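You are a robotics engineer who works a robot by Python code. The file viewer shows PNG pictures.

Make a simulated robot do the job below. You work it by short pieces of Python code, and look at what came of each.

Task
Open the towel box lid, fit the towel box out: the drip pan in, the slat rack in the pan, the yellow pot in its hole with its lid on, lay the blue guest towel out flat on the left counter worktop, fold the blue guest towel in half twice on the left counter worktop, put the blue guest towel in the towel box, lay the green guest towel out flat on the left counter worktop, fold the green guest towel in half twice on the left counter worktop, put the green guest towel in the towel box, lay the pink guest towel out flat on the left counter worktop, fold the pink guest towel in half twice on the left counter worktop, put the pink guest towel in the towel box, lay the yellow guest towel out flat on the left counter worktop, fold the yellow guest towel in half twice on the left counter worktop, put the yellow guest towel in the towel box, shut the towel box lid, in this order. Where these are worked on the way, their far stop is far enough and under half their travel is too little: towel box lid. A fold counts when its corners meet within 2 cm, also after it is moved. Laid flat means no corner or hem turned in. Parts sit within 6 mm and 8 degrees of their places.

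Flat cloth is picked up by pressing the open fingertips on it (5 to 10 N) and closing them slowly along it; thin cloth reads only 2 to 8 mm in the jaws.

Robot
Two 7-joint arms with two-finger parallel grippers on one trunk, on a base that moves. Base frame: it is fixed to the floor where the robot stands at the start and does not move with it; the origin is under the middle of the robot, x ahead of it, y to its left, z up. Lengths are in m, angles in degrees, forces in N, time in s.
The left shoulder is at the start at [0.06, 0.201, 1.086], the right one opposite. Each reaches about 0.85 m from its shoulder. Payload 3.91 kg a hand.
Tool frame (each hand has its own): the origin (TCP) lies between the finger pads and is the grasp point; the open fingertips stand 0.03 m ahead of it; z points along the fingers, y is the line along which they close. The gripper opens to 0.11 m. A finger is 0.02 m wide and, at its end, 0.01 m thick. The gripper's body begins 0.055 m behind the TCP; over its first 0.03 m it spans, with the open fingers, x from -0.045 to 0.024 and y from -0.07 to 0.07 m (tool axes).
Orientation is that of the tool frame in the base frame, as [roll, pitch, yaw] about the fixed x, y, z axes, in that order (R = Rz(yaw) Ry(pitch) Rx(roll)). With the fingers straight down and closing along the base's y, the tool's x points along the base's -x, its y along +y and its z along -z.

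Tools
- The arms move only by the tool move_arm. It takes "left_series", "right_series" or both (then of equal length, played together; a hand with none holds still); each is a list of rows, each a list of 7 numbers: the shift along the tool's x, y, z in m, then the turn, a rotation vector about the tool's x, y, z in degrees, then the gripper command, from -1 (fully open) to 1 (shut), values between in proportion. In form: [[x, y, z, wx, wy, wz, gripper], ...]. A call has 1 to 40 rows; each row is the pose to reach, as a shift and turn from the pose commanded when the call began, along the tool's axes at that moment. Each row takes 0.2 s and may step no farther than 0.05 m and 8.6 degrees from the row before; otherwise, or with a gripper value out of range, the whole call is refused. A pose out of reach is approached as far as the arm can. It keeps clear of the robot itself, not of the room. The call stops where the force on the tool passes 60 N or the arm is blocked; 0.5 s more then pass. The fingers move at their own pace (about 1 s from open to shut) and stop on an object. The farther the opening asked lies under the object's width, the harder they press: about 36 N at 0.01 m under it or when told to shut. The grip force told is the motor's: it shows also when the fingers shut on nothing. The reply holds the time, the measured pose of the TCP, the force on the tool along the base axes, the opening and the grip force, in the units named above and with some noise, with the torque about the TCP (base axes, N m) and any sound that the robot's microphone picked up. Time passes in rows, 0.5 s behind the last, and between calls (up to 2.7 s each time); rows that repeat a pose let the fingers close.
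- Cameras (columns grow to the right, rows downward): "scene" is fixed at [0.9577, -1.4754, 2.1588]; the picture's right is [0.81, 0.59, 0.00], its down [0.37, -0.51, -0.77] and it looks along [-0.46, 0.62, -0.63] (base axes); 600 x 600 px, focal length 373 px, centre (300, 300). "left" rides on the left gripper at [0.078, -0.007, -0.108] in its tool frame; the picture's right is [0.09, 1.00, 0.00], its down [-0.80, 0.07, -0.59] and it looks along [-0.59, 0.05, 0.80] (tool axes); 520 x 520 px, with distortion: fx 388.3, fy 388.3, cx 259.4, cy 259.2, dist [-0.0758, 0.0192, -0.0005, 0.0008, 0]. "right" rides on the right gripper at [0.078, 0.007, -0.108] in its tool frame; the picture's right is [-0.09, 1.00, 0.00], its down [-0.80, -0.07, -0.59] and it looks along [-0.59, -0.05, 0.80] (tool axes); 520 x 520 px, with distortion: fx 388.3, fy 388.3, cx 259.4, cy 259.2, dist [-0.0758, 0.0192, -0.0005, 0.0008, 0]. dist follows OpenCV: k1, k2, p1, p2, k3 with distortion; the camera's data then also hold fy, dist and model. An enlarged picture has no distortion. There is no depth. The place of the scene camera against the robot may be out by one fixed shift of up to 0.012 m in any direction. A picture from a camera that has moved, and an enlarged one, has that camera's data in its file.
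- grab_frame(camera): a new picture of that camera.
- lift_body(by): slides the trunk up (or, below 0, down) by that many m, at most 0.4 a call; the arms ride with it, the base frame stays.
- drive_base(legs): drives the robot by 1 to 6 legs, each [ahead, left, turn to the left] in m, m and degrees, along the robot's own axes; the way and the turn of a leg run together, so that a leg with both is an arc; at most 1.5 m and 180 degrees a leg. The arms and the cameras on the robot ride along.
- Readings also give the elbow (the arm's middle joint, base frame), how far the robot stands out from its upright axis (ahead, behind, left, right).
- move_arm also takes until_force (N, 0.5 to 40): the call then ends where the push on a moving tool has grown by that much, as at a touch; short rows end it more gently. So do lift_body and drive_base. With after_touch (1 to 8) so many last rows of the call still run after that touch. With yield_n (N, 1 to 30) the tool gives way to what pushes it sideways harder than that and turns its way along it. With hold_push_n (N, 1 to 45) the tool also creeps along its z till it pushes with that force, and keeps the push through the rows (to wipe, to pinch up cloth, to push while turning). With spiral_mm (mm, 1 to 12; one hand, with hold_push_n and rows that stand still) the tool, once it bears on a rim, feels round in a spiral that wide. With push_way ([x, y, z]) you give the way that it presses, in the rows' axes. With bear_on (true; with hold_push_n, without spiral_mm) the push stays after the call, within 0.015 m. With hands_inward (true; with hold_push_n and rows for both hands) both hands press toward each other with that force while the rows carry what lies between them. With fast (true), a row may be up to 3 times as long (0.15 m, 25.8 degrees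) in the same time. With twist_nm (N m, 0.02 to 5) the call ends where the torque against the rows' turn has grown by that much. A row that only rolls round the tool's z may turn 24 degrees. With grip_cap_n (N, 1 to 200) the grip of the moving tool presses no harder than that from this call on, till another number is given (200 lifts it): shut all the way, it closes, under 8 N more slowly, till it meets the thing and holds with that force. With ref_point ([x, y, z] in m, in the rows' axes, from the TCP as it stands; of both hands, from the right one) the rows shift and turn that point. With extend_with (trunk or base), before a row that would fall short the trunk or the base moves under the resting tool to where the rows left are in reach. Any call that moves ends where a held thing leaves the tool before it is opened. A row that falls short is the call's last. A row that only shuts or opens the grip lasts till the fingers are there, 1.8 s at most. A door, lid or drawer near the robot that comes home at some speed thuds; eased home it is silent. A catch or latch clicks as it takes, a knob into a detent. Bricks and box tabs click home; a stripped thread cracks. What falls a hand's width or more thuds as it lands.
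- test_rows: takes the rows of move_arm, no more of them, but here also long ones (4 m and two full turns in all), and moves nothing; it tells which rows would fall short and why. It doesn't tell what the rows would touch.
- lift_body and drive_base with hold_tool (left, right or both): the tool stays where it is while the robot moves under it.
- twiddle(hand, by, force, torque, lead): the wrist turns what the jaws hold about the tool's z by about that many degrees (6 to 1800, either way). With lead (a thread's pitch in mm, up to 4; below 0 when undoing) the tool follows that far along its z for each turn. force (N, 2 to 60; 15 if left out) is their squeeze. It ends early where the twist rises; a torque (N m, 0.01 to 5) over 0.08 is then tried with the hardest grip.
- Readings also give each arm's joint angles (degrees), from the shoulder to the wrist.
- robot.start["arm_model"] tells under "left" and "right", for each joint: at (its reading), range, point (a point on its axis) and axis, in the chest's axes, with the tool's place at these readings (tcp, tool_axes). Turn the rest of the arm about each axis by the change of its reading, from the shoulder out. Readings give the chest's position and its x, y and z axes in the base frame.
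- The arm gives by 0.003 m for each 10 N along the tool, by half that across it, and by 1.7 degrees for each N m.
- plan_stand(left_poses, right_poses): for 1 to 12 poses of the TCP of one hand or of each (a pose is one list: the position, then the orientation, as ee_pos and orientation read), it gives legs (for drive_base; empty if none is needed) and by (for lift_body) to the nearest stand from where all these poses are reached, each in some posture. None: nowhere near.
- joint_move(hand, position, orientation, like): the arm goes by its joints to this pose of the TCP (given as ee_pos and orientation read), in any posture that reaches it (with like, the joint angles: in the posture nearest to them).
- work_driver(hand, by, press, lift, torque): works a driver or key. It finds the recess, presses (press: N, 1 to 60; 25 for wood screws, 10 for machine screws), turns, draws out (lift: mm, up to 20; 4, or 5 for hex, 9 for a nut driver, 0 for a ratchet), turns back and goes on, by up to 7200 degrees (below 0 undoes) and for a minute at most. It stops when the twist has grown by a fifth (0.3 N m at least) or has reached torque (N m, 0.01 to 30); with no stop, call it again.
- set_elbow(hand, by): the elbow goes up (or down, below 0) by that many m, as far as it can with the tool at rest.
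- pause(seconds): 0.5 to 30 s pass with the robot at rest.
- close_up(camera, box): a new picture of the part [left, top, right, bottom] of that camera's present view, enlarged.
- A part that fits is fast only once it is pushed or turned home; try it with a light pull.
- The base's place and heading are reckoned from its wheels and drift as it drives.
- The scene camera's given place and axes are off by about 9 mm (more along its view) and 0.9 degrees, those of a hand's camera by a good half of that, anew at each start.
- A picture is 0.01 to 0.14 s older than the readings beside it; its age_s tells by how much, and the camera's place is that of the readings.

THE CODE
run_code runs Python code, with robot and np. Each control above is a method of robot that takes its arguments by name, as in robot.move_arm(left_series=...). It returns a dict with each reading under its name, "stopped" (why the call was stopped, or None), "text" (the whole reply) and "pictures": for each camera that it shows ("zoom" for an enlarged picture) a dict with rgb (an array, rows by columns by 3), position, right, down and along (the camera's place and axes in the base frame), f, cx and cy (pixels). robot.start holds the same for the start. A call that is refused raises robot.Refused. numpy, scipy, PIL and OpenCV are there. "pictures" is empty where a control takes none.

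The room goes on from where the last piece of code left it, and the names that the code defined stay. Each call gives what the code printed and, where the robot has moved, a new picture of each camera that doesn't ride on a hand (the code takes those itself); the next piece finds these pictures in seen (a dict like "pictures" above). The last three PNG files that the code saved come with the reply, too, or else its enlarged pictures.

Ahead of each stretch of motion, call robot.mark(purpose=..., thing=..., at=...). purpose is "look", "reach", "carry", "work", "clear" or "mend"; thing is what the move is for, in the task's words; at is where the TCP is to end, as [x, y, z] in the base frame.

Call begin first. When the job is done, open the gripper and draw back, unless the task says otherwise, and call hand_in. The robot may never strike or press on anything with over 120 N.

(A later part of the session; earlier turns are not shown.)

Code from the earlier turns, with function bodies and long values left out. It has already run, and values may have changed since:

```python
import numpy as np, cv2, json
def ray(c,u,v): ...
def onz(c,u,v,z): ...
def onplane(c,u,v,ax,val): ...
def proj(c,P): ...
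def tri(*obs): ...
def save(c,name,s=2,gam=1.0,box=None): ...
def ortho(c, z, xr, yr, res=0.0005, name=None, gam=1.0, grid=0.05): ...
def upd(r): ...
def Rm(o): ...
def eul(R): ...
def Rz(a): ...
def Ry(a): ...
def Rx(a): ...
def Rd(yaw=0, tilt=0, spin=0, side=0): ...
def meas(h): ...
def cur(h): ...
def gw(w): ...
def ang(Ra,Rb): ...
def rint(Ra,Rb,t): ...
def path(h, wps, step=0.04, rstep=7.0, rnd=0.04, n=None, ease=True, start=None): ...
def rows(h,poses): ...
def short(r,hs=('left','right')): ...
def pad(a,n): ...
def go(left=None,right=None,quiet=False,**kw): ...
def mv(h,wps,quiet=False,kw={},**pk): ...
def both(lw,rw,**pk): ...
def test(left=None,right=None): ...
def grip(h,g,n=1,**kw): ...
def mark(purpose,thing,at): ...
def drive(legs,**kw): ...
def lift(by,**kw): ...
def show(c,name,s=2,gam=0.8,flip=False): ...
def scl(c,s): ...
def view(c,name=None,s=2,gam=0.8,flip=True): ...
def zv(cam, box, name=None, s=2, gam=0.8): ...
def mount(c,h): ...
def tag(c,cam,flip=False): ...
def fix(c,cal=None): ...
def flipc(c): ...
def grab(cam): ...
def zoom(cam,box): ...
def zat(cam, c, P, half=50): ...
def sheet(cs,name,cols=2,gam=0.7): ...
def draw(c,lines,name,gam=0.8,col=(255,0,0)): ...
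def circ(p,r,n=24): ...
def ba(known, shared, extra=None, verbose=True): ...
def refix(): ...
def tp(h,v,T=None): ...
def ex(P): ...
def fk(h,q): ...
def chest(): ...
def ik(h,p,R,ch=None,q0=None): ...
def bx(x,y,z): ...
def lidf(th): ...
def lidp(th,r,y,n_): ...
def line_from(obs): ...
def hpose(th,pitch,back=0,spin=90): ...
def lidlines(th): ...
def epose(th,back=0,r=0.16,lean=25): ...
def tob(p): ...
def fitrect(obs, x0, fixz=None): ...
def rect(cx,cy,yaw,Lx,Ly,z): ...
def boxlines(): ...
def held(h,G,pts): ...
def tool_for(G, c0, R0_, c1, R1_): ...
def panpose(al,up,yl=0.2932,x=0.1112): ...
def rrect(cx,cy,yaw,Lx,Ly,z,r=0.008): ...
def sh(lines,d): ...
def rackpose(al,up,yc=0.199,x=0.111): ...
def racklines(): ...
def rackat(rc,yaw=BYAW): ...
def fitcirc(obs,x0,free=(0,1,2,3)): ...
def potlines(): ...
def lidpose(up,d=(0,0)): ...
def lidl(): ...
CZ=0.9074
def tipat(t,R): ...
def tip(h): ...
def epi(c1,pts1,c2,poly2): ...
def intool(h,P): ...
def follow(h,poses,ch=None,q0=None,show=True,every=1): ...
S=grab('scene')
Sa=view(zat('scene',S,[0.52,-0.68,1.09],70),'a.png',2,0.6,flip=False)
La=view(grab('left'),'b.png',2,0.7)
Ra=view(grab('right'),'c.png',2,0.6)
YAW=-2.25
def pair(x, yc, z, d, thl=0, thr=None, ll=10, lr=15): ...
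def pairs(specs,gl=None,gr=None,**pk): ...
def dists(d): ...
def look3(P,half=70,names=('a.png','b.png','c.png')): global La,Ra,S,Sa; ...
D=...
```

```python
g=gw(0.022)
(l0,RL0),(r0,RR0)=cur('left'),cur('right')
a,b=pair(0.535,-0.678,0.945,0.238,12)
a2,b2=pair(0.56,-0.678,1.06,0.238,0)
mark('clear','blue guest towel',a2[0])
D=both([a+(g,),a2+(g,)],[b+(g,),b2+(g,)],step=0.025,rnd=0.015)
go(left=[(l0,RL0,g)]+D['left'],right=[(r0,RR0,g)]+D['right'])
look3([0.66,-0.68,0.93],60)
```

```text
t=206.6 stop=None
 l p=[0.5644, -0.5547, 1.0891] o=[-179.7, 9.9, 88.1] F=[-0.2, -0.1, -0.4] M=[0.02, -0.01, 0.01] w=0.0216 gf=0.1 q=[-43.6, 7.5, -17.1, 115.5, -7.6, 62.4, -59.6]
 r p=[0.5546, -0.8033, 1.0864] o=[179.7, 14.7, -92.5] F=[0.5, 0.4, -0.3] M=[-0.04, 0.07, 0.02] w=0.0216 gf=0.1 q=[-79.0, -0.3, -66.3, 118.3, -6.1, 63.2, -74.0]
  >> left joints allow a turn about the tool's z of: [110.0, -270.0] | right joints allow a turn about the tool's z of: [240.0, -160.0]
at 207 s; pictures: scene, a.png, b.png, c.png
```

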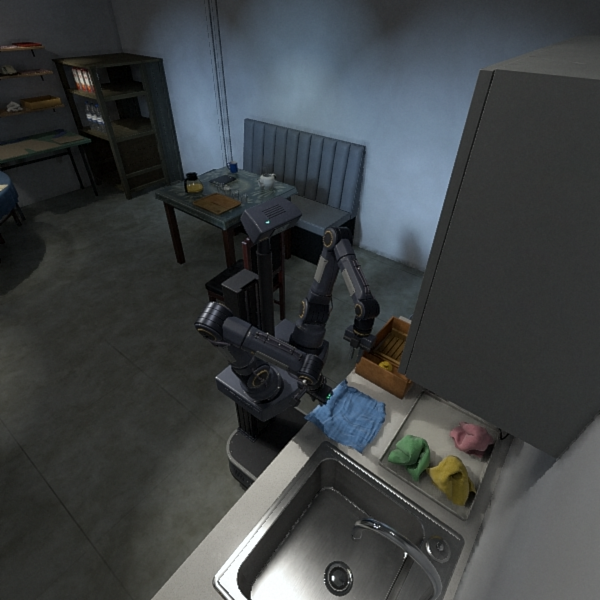

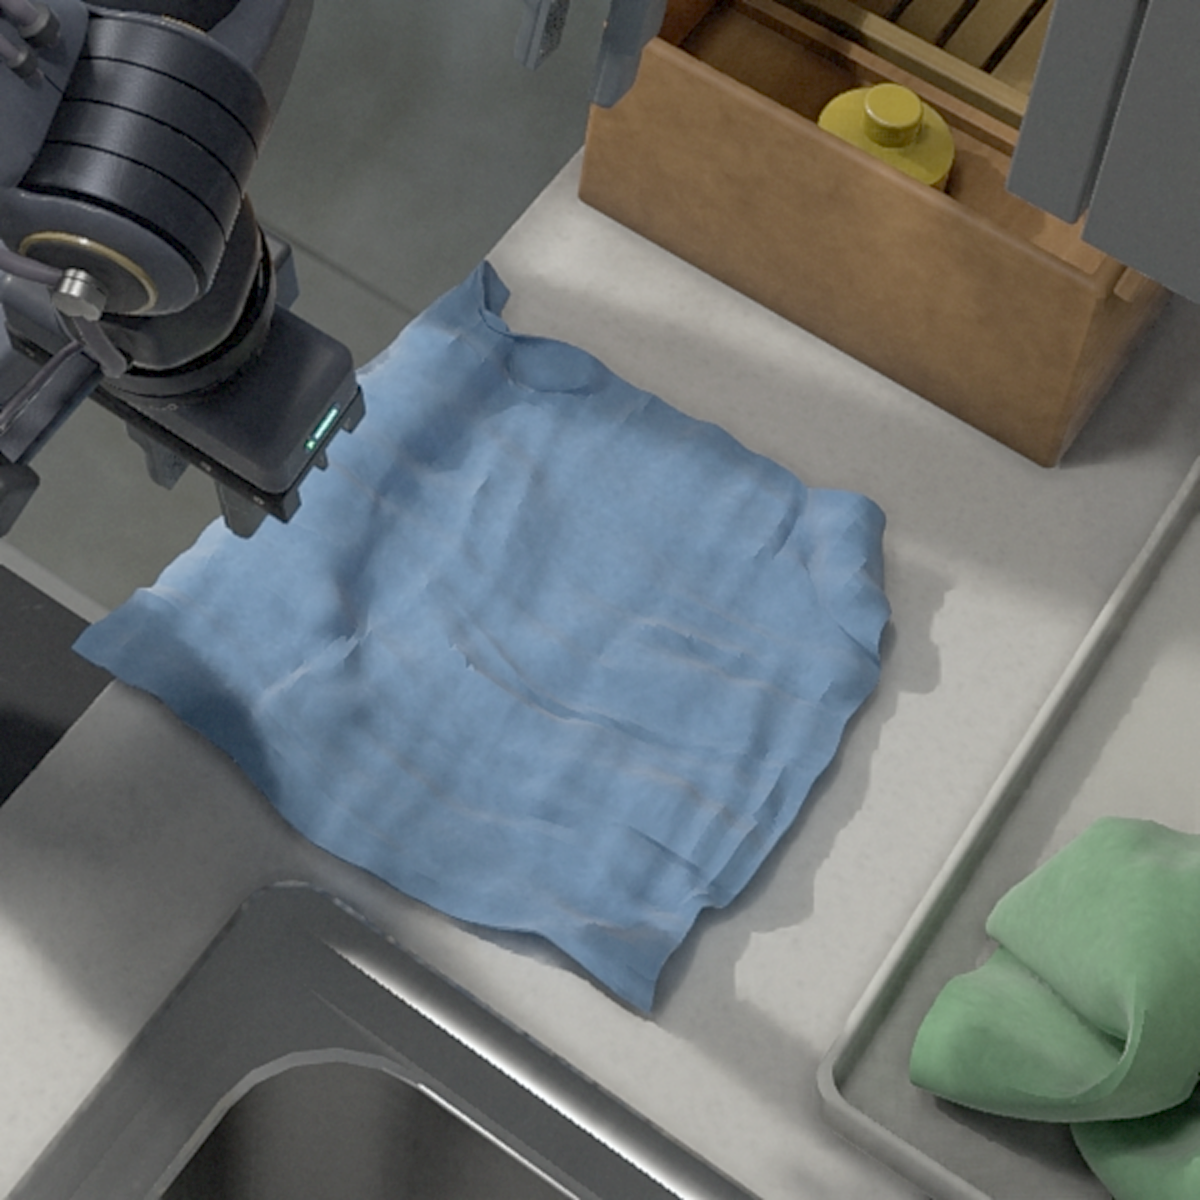

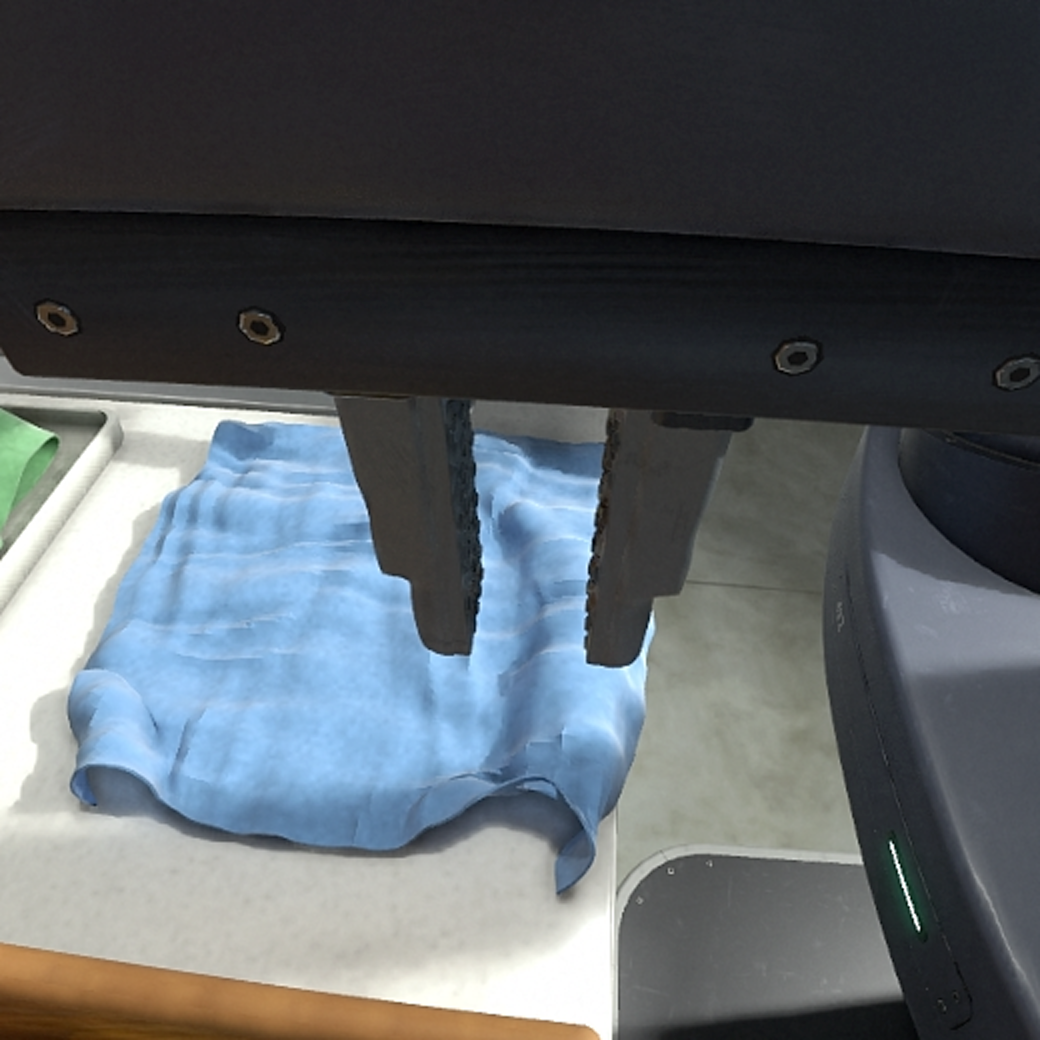

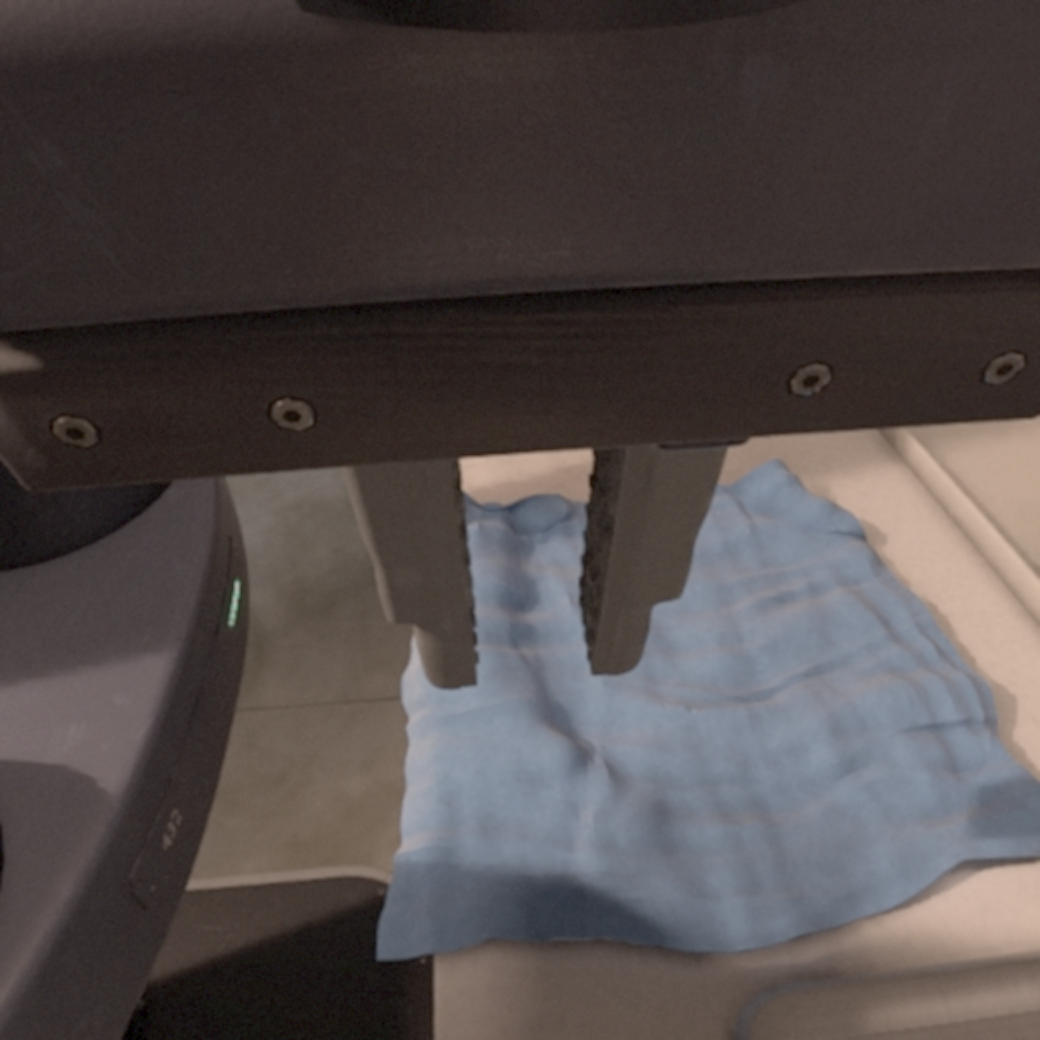

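```python
Lz1=zv('left',[20,640,260,880],'a.png',2,0.9)
Lz2=zv('left',[400,680,680,960],'b.png',2,0.9)
ortho(Sa,CZ+0.004,(0.48,0.84),(-0.86,-0.50),res=0.0004,name='c.png',gam=0.7)
print('C3',tri((Ra,377,960),(Sa,73,649)))
print('C2',tri((La,217,421),(Sa,649,1014)))
print('C4',onz(La,559,896,CZ+0.001),'C1',onz(La,95,806,CZ+0.001))
```

```text
C3 (array([ 0.4956, -0.7855,  0.8829]), [0.0023, 0.0023])
C2 (array([ 0.7504, -0.8049,  0.9169]), [0.0018, 0.0018])
C4 [ 0.5496 -0.56    0.9084] C1 [ 0.7229 -0.5803  0.9084]
at 207 s; pictures: a.png, b.png, c.png
```

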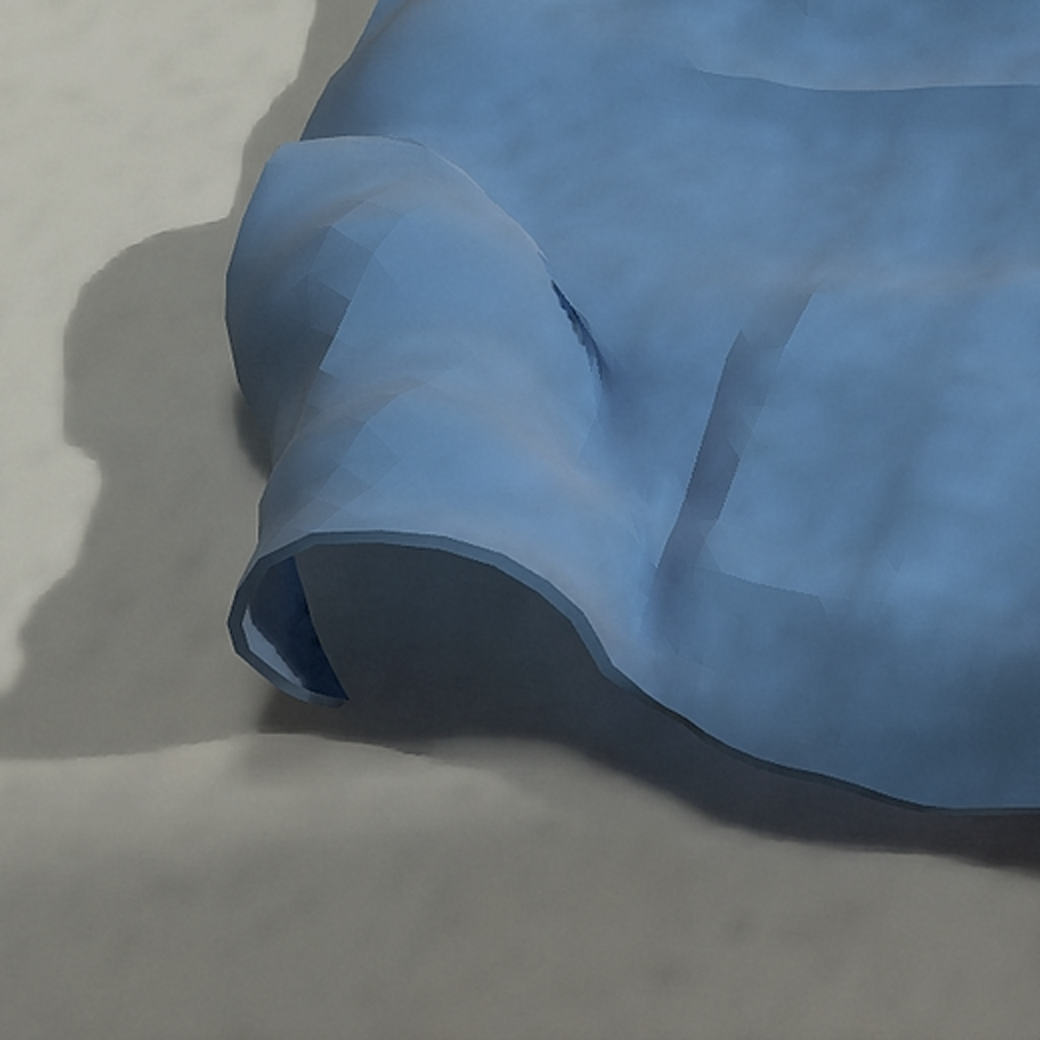

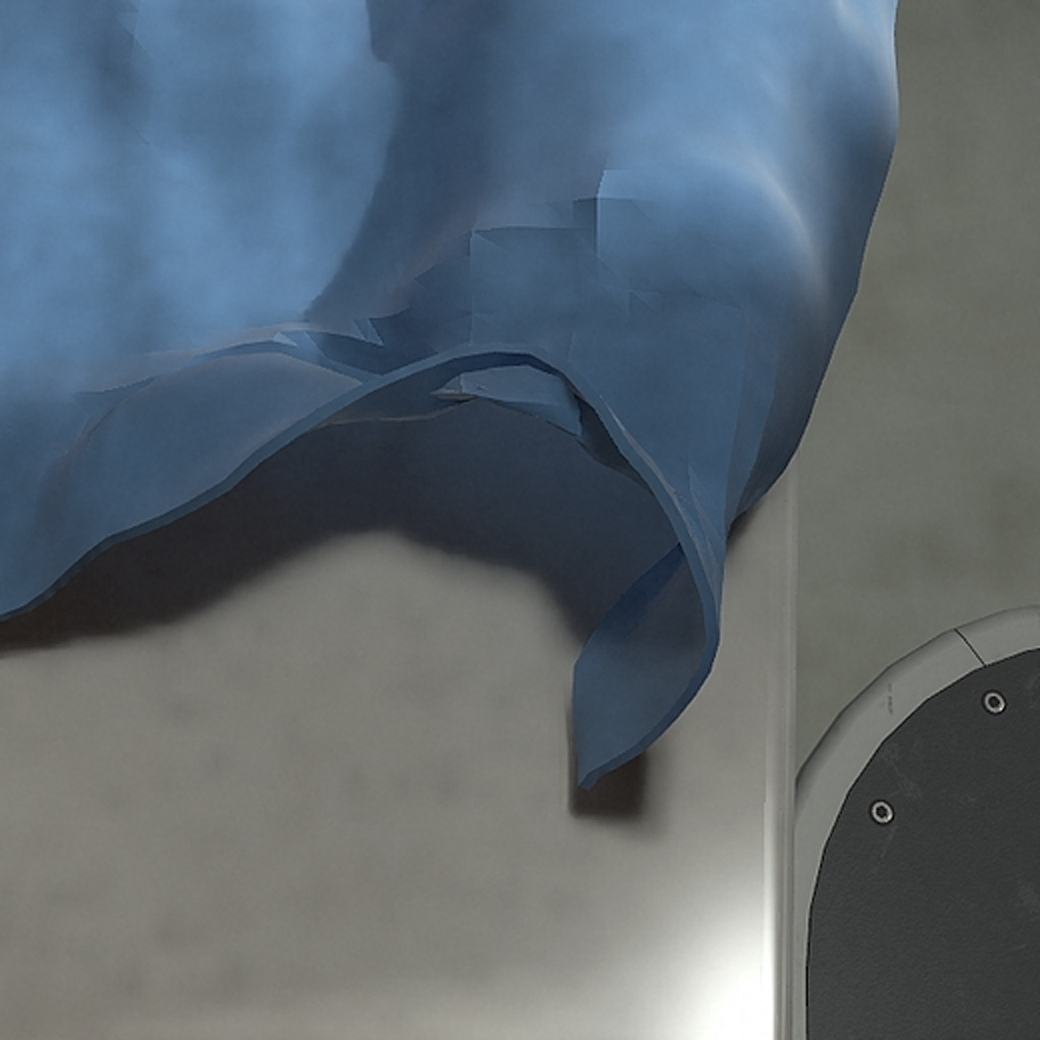

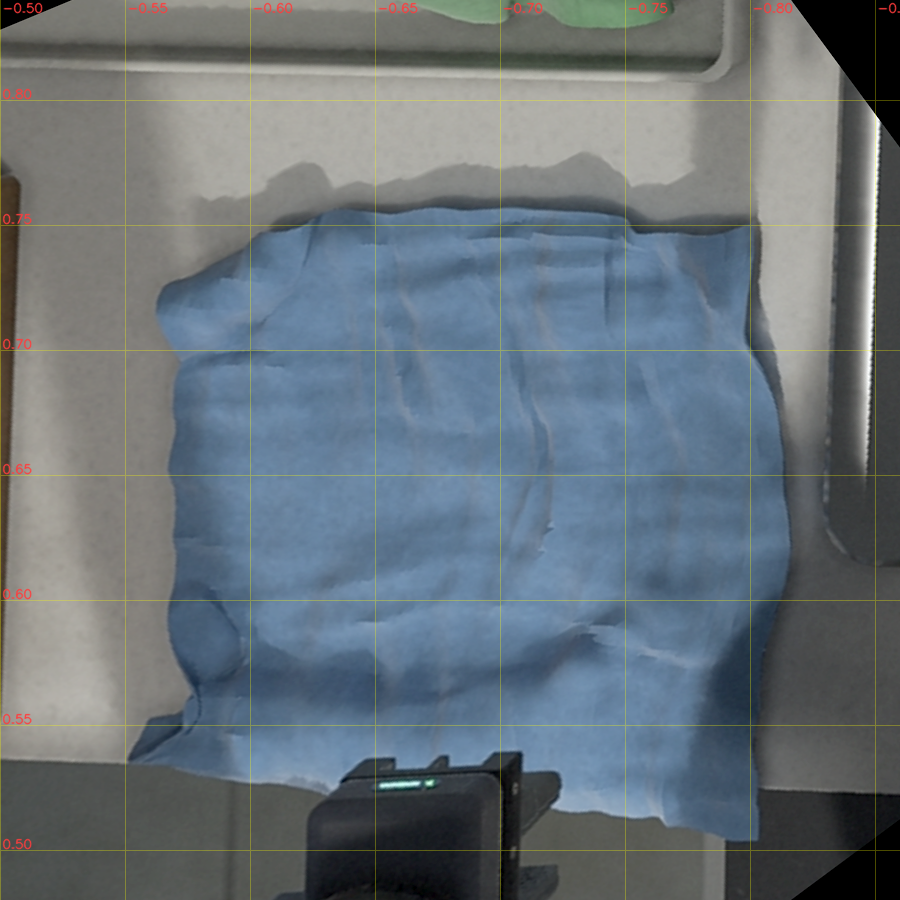

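```python
Sb=view(zat('scene',S,[0.555,-0.575,0.92],12),'a.png',2,0.5,flip=False)
Sc=view(zat('scene',S,[0.73,-0.59,0.92],12),'b.png',2,0.5,flip=False)
Lz3=zv('left',[40,400,700,1000],'c.png',2,0.9)
```

```text
at 207 s; pictures: a.png, b.png, c.png
```

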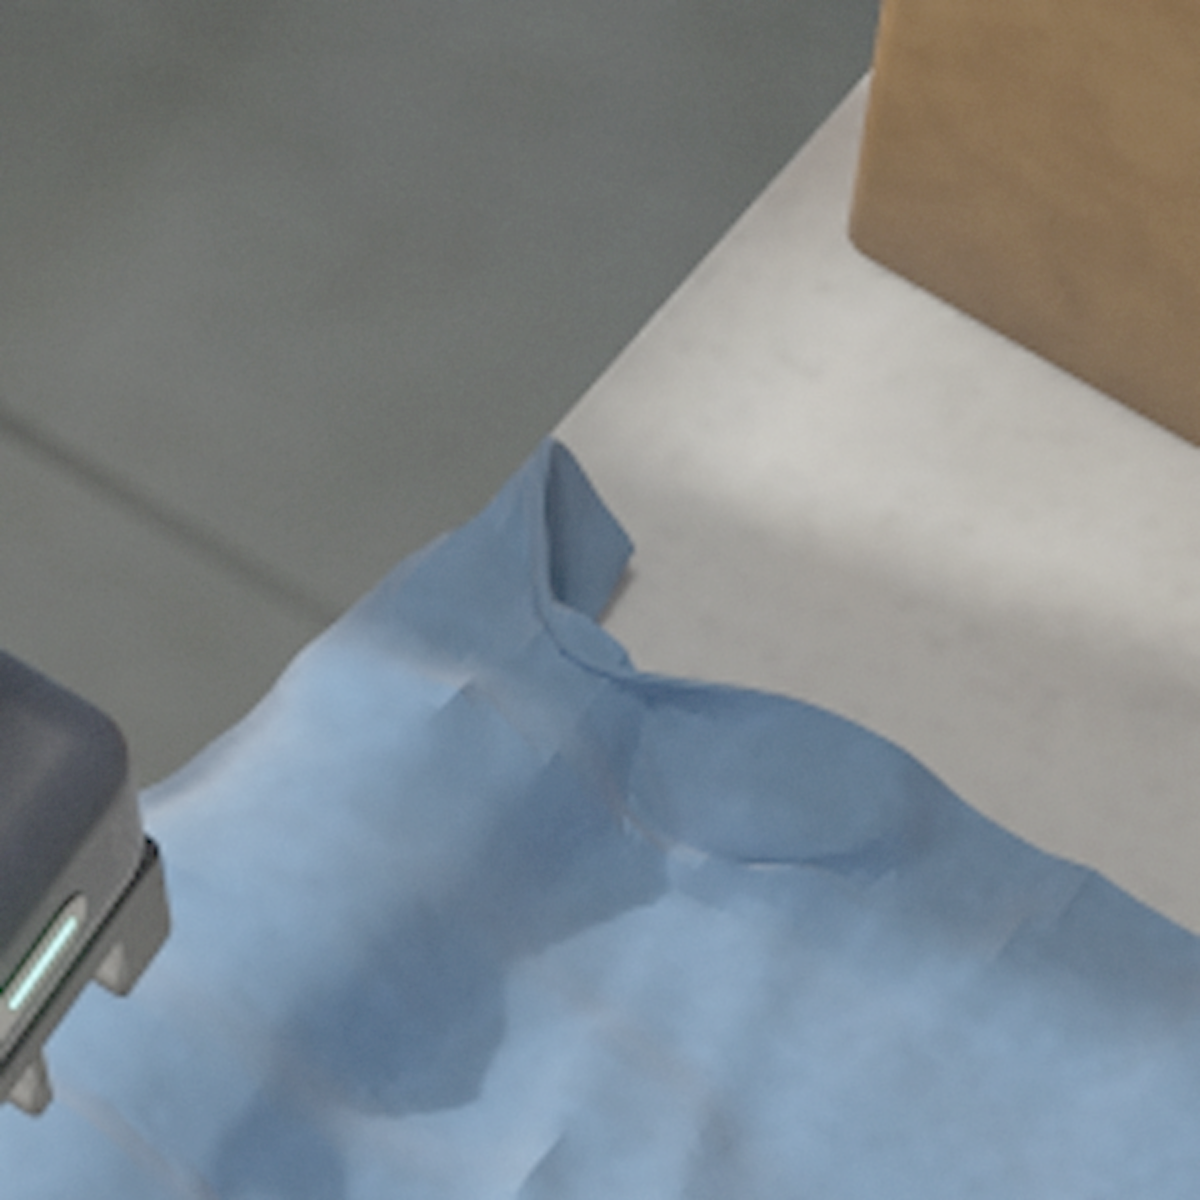

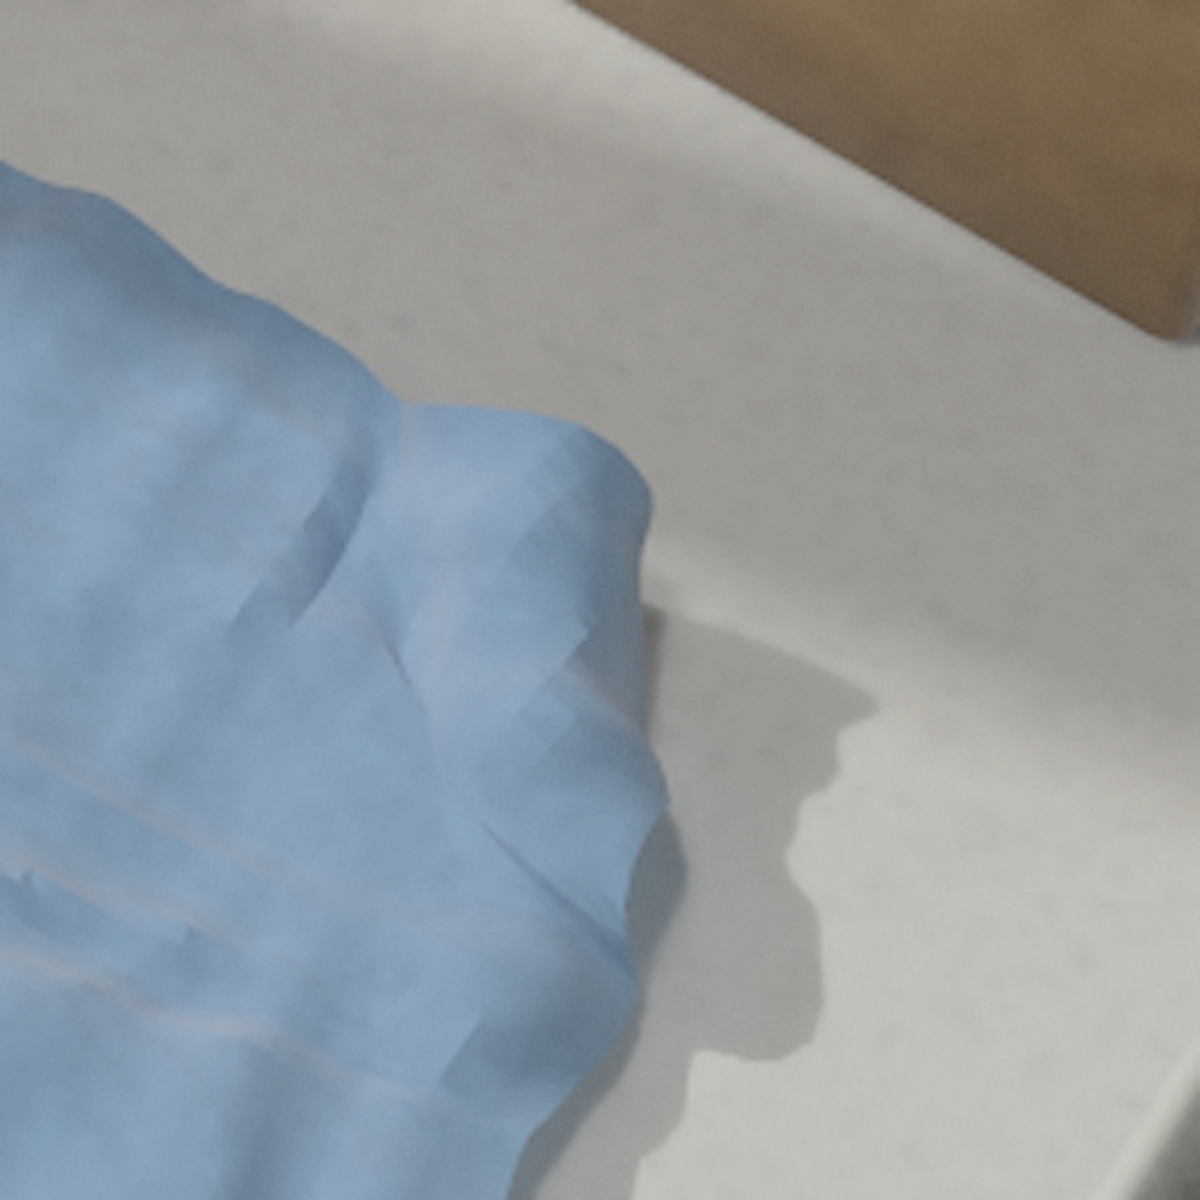

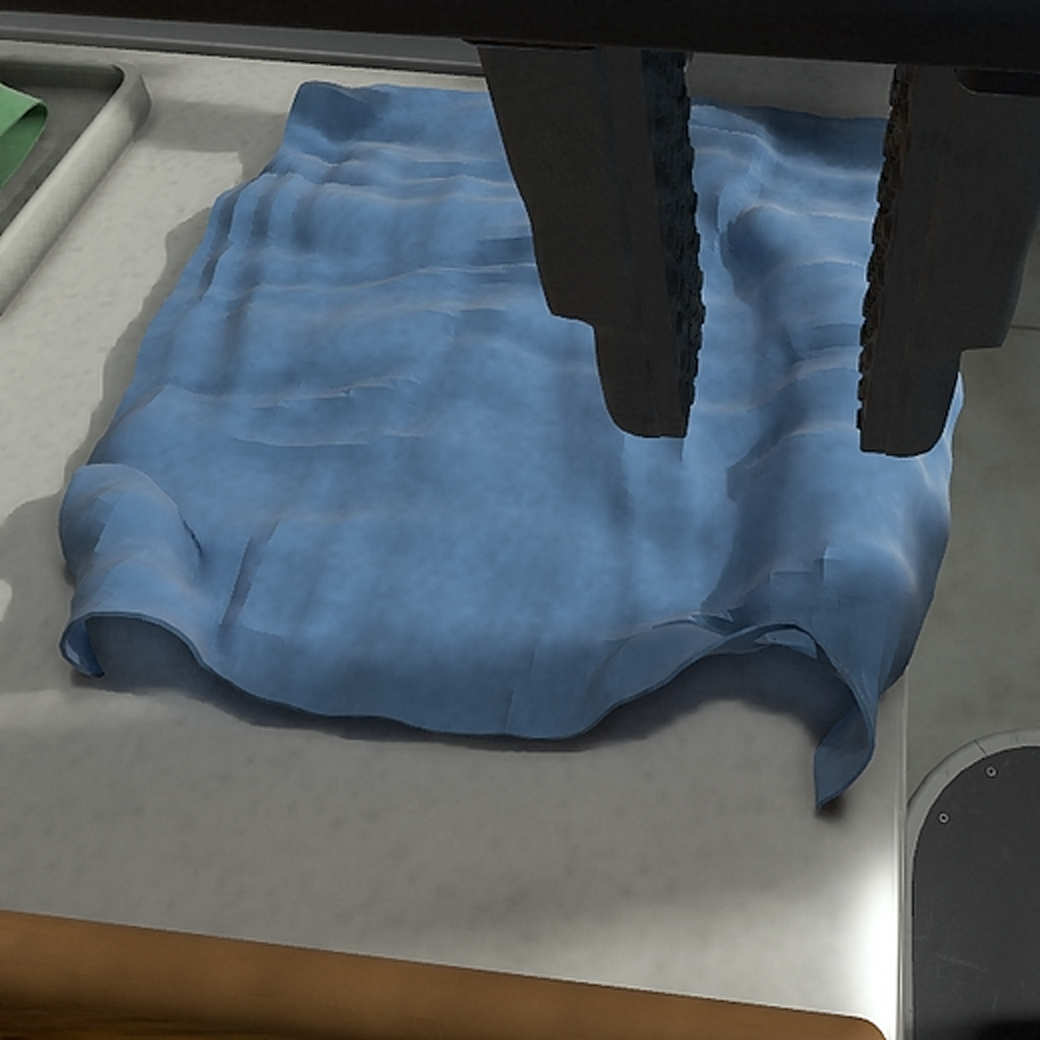

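```python
print('C4 tip',tri((Lz2,583,790),(Sb,634,549)))
epi(Lz2,[(650,750),(712,670),(715,610),(680,530),(620,440),(560,370),(500,350),(400,380),(300,430),(200,500)],Sb,[(634,549),(590,480),(553,438),(540,480),(537,590),(560,645),(620,675),(760,690),(850,720),(910,755),(970,810),(1050,860)])
print('C1')
epi(Lz1,[(240,590),(305,535),(400,533),(500,555),(580,615),(610,668),(750,755)],Sc,[(640,570),(652,500),(630,460),(580,425),(480,407),(402,402),(340,345),(250,295)])
```

```text
C4 tip (array([ 0.5518, -0.5595,  0.9103]), [0.0013, 0.0013])
(650, 750) [584. 473.] [ 0.545  -0.5601  0.9204] [0.0, 0.0]
(712, 670) [553. 438.] [ 0.5409 -0.5639  0.9289] [0.0009, 0.0009]
(715, 610) [553. 438.] [ 0.5416 -0.5673  0.9333] [0.0017, 0.0017]
(680, 530) [553. 438.] [ 0.5445 -0.5718  0.9396] [0.0009, 0.0009]
(620, 440) [563. 450.] [ 0.5495 -0.5772  0.9458] [0.0, 0.0]
(560, 370) [586. 476.] [ 0.5552 -0.5817  0.9494] [0.0, 0.0]
(500, 350) [613. 516.] [ 0.5606 -0.584   0.948 ] [0.0, 0.0]
(400, 380) [639. 677.] [ 0.57   -0.5902  0.9292] [0.0001, 0.0001]
(300, 430) [726. 686.] [ 0.5794 -0.5846  0.9289] [0.0001, 0.0001]
(200, 500) [807. 706.] [ 0.5882 -0.5787  0.9256] [0.0001, 0.0001]
C1
(240, 590) [594. 435.] [ 0.7215 -0.579   0.9337] [0.0, 0.0]
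(305, 535) [546. 419.] [ 0.7165 -0.5827  0.9368] [0.0, 0.0]
(400, 533) [487. 408.] [ 0.7097 -0.5842  0.9351] [0.0, 0.0]
(500, 555) [429. 404.] [ 0.7029 -0.5848  0.9309] [0.0001, 0.0001]
(580, 615) [383. 384.] [ 0.6962 -0.5822  0.9262] [0.0, 0.0]
(610, 668) [370. 373.] [ 0.6934 -0.5792  0.9229] [0.0, 0.0]
(750, 755) [290. 317.] [ 0.6808 -0.5744  0.9182] [0.0, 0.0]
at 207 s; pictures: none, as the robot has not moved
```

```python
RL=Rz(YAW)@Rd(-90,-5)
T1=np.array([0.572,-0.560,CZ+0.006]); T2=np.array([0.535,-0.567,CZ+0.005]); T3=np.array([0.510,-0.567,CZ+0.012])
mark('mend','blue guest towel',tipat(T3,RL))
P=path('left',[(tipat(T1+[0,0.003,0.04],RL),RL,1.0),(tipat(T1,RL),RL,1.0)],step=0.03,rnd=0.01)
P+=path('left',[(tipat(T2,RL),RL,1.0),(tipat(T3,RL),RL,1.0)],step=0.012,rnd=0.01,start=P[-1])
P+=path('left',[(tipat([0.505,-0.555,CZ+0.05],RL),RL,1.0),(tipat([0.58,-0.56,CZ+0.13],RL),RL,gw(0.04))],step=0.035,rnd=0.03,start=P[-1])
print(len(P)); test(left=P)
go(left=P)
look3([0.66,-0.68,0.93],60)
```

```text
20
every row is in reach
t=210.9 stop=None
 l p=[0.5793, -0.5627, 1.0669] o=[-179.9, -5.2, 88.1] F=[-0.2, -0.2, -0.4] M=[0.03, -0.03, -0.02] w=0.0400 gf=0.0 q=[-52.9, 18.4, -22.4, 111.6, -16.0, 65.6, -50.7]
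  >> left joints allow a turn about the tool's z of: [130.0, -300.0]
at 211 s; pictures: scene, a.png, b.png, c.png
```

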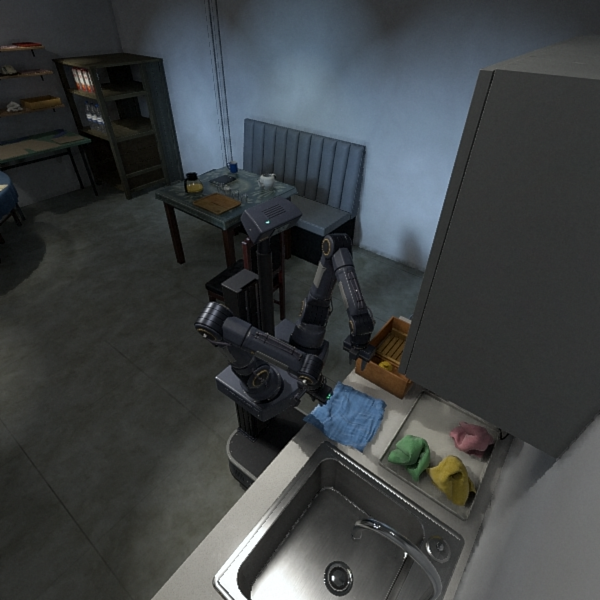

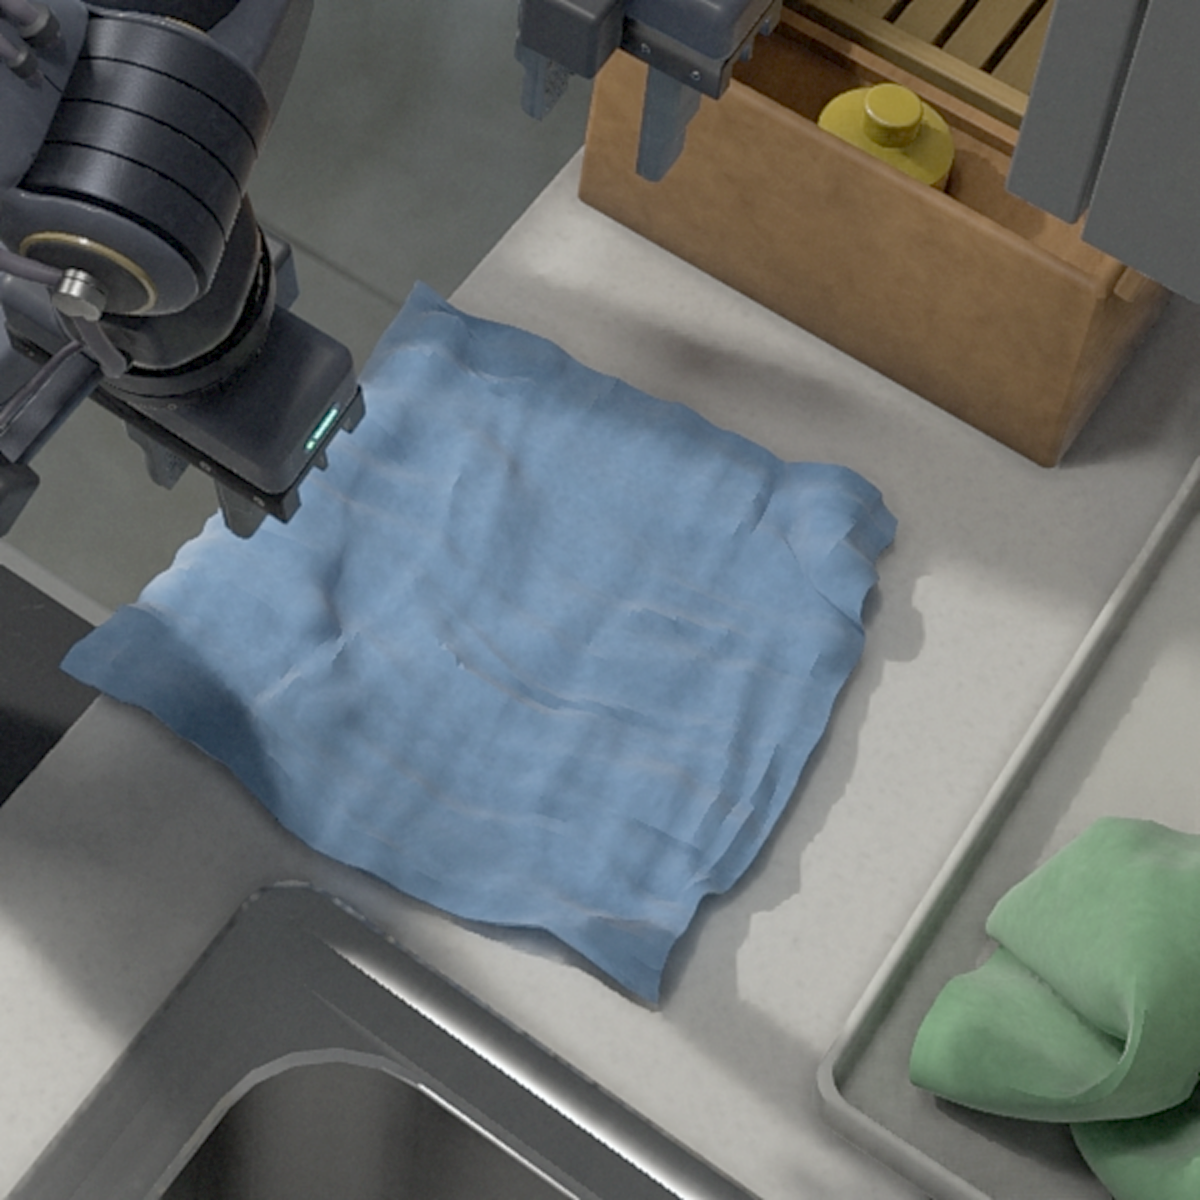

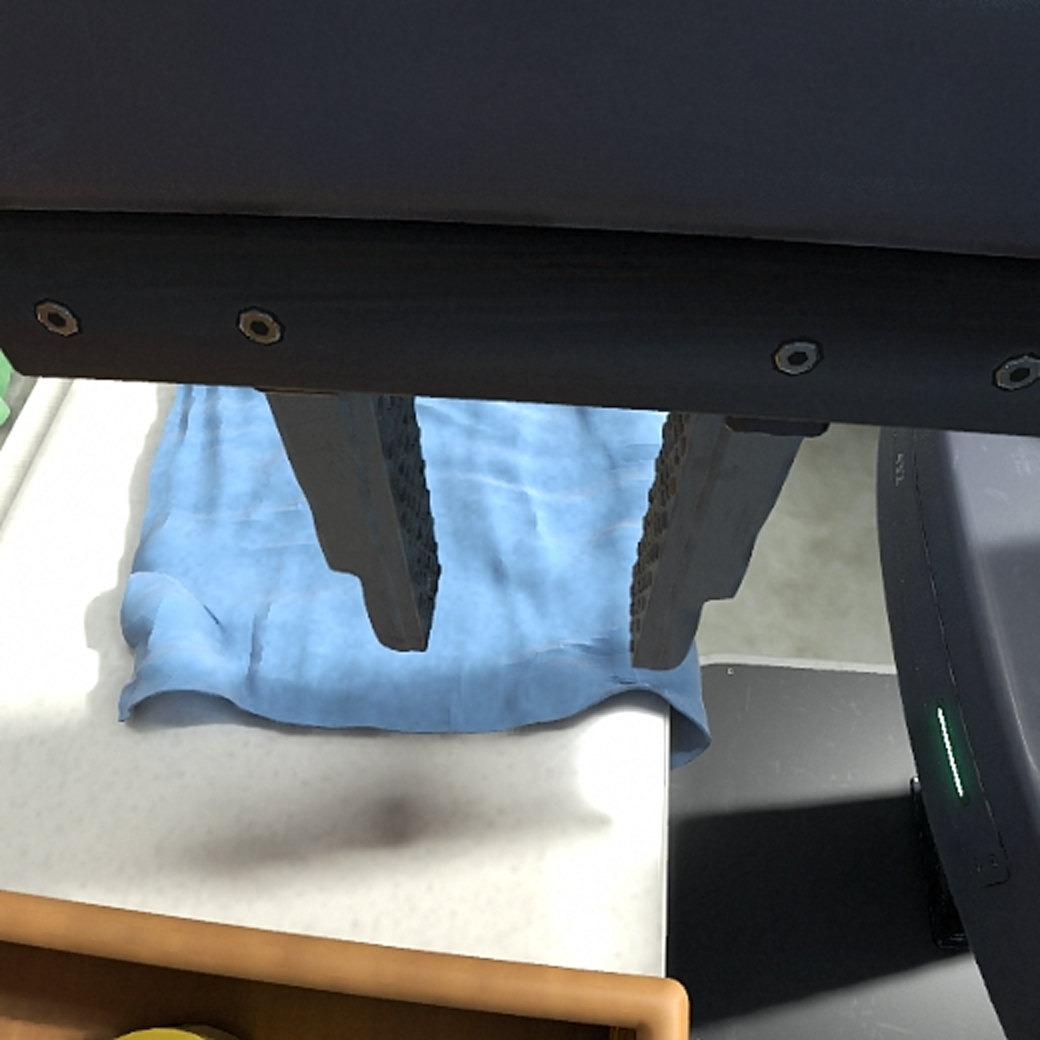

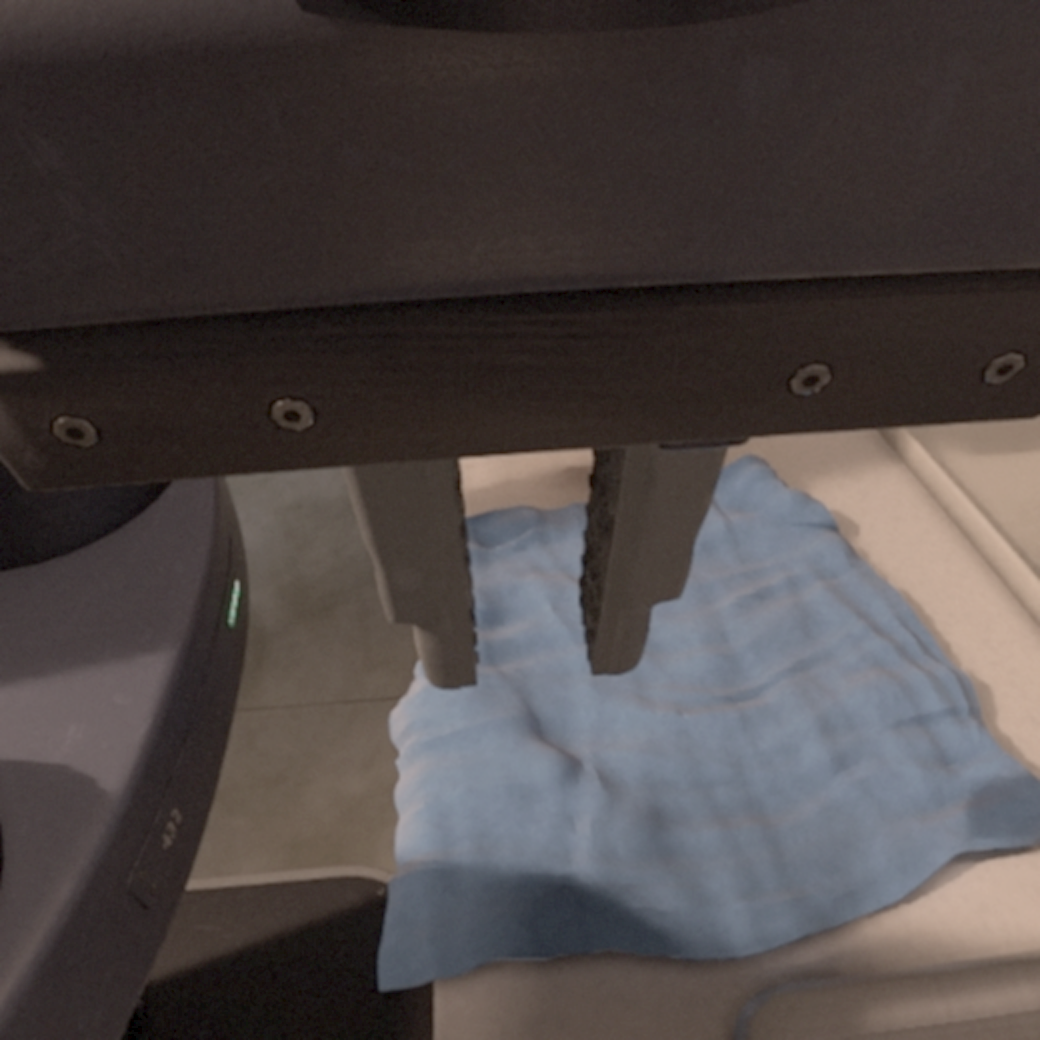

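```python
Lz1=zv('left',[60,540,320,800],'a.png',2,0.9)
Lz2=zv('left',[540,600,800,860],'b.png',2,0.9)
ortho(Sa,CZ+0.006,(0.48,0.84),(-0.86,-0.50),res=0.0004,name='c.png',gam=0.7)
```

```text
at 211 s; pictures: a.png, b.png, c.png
```

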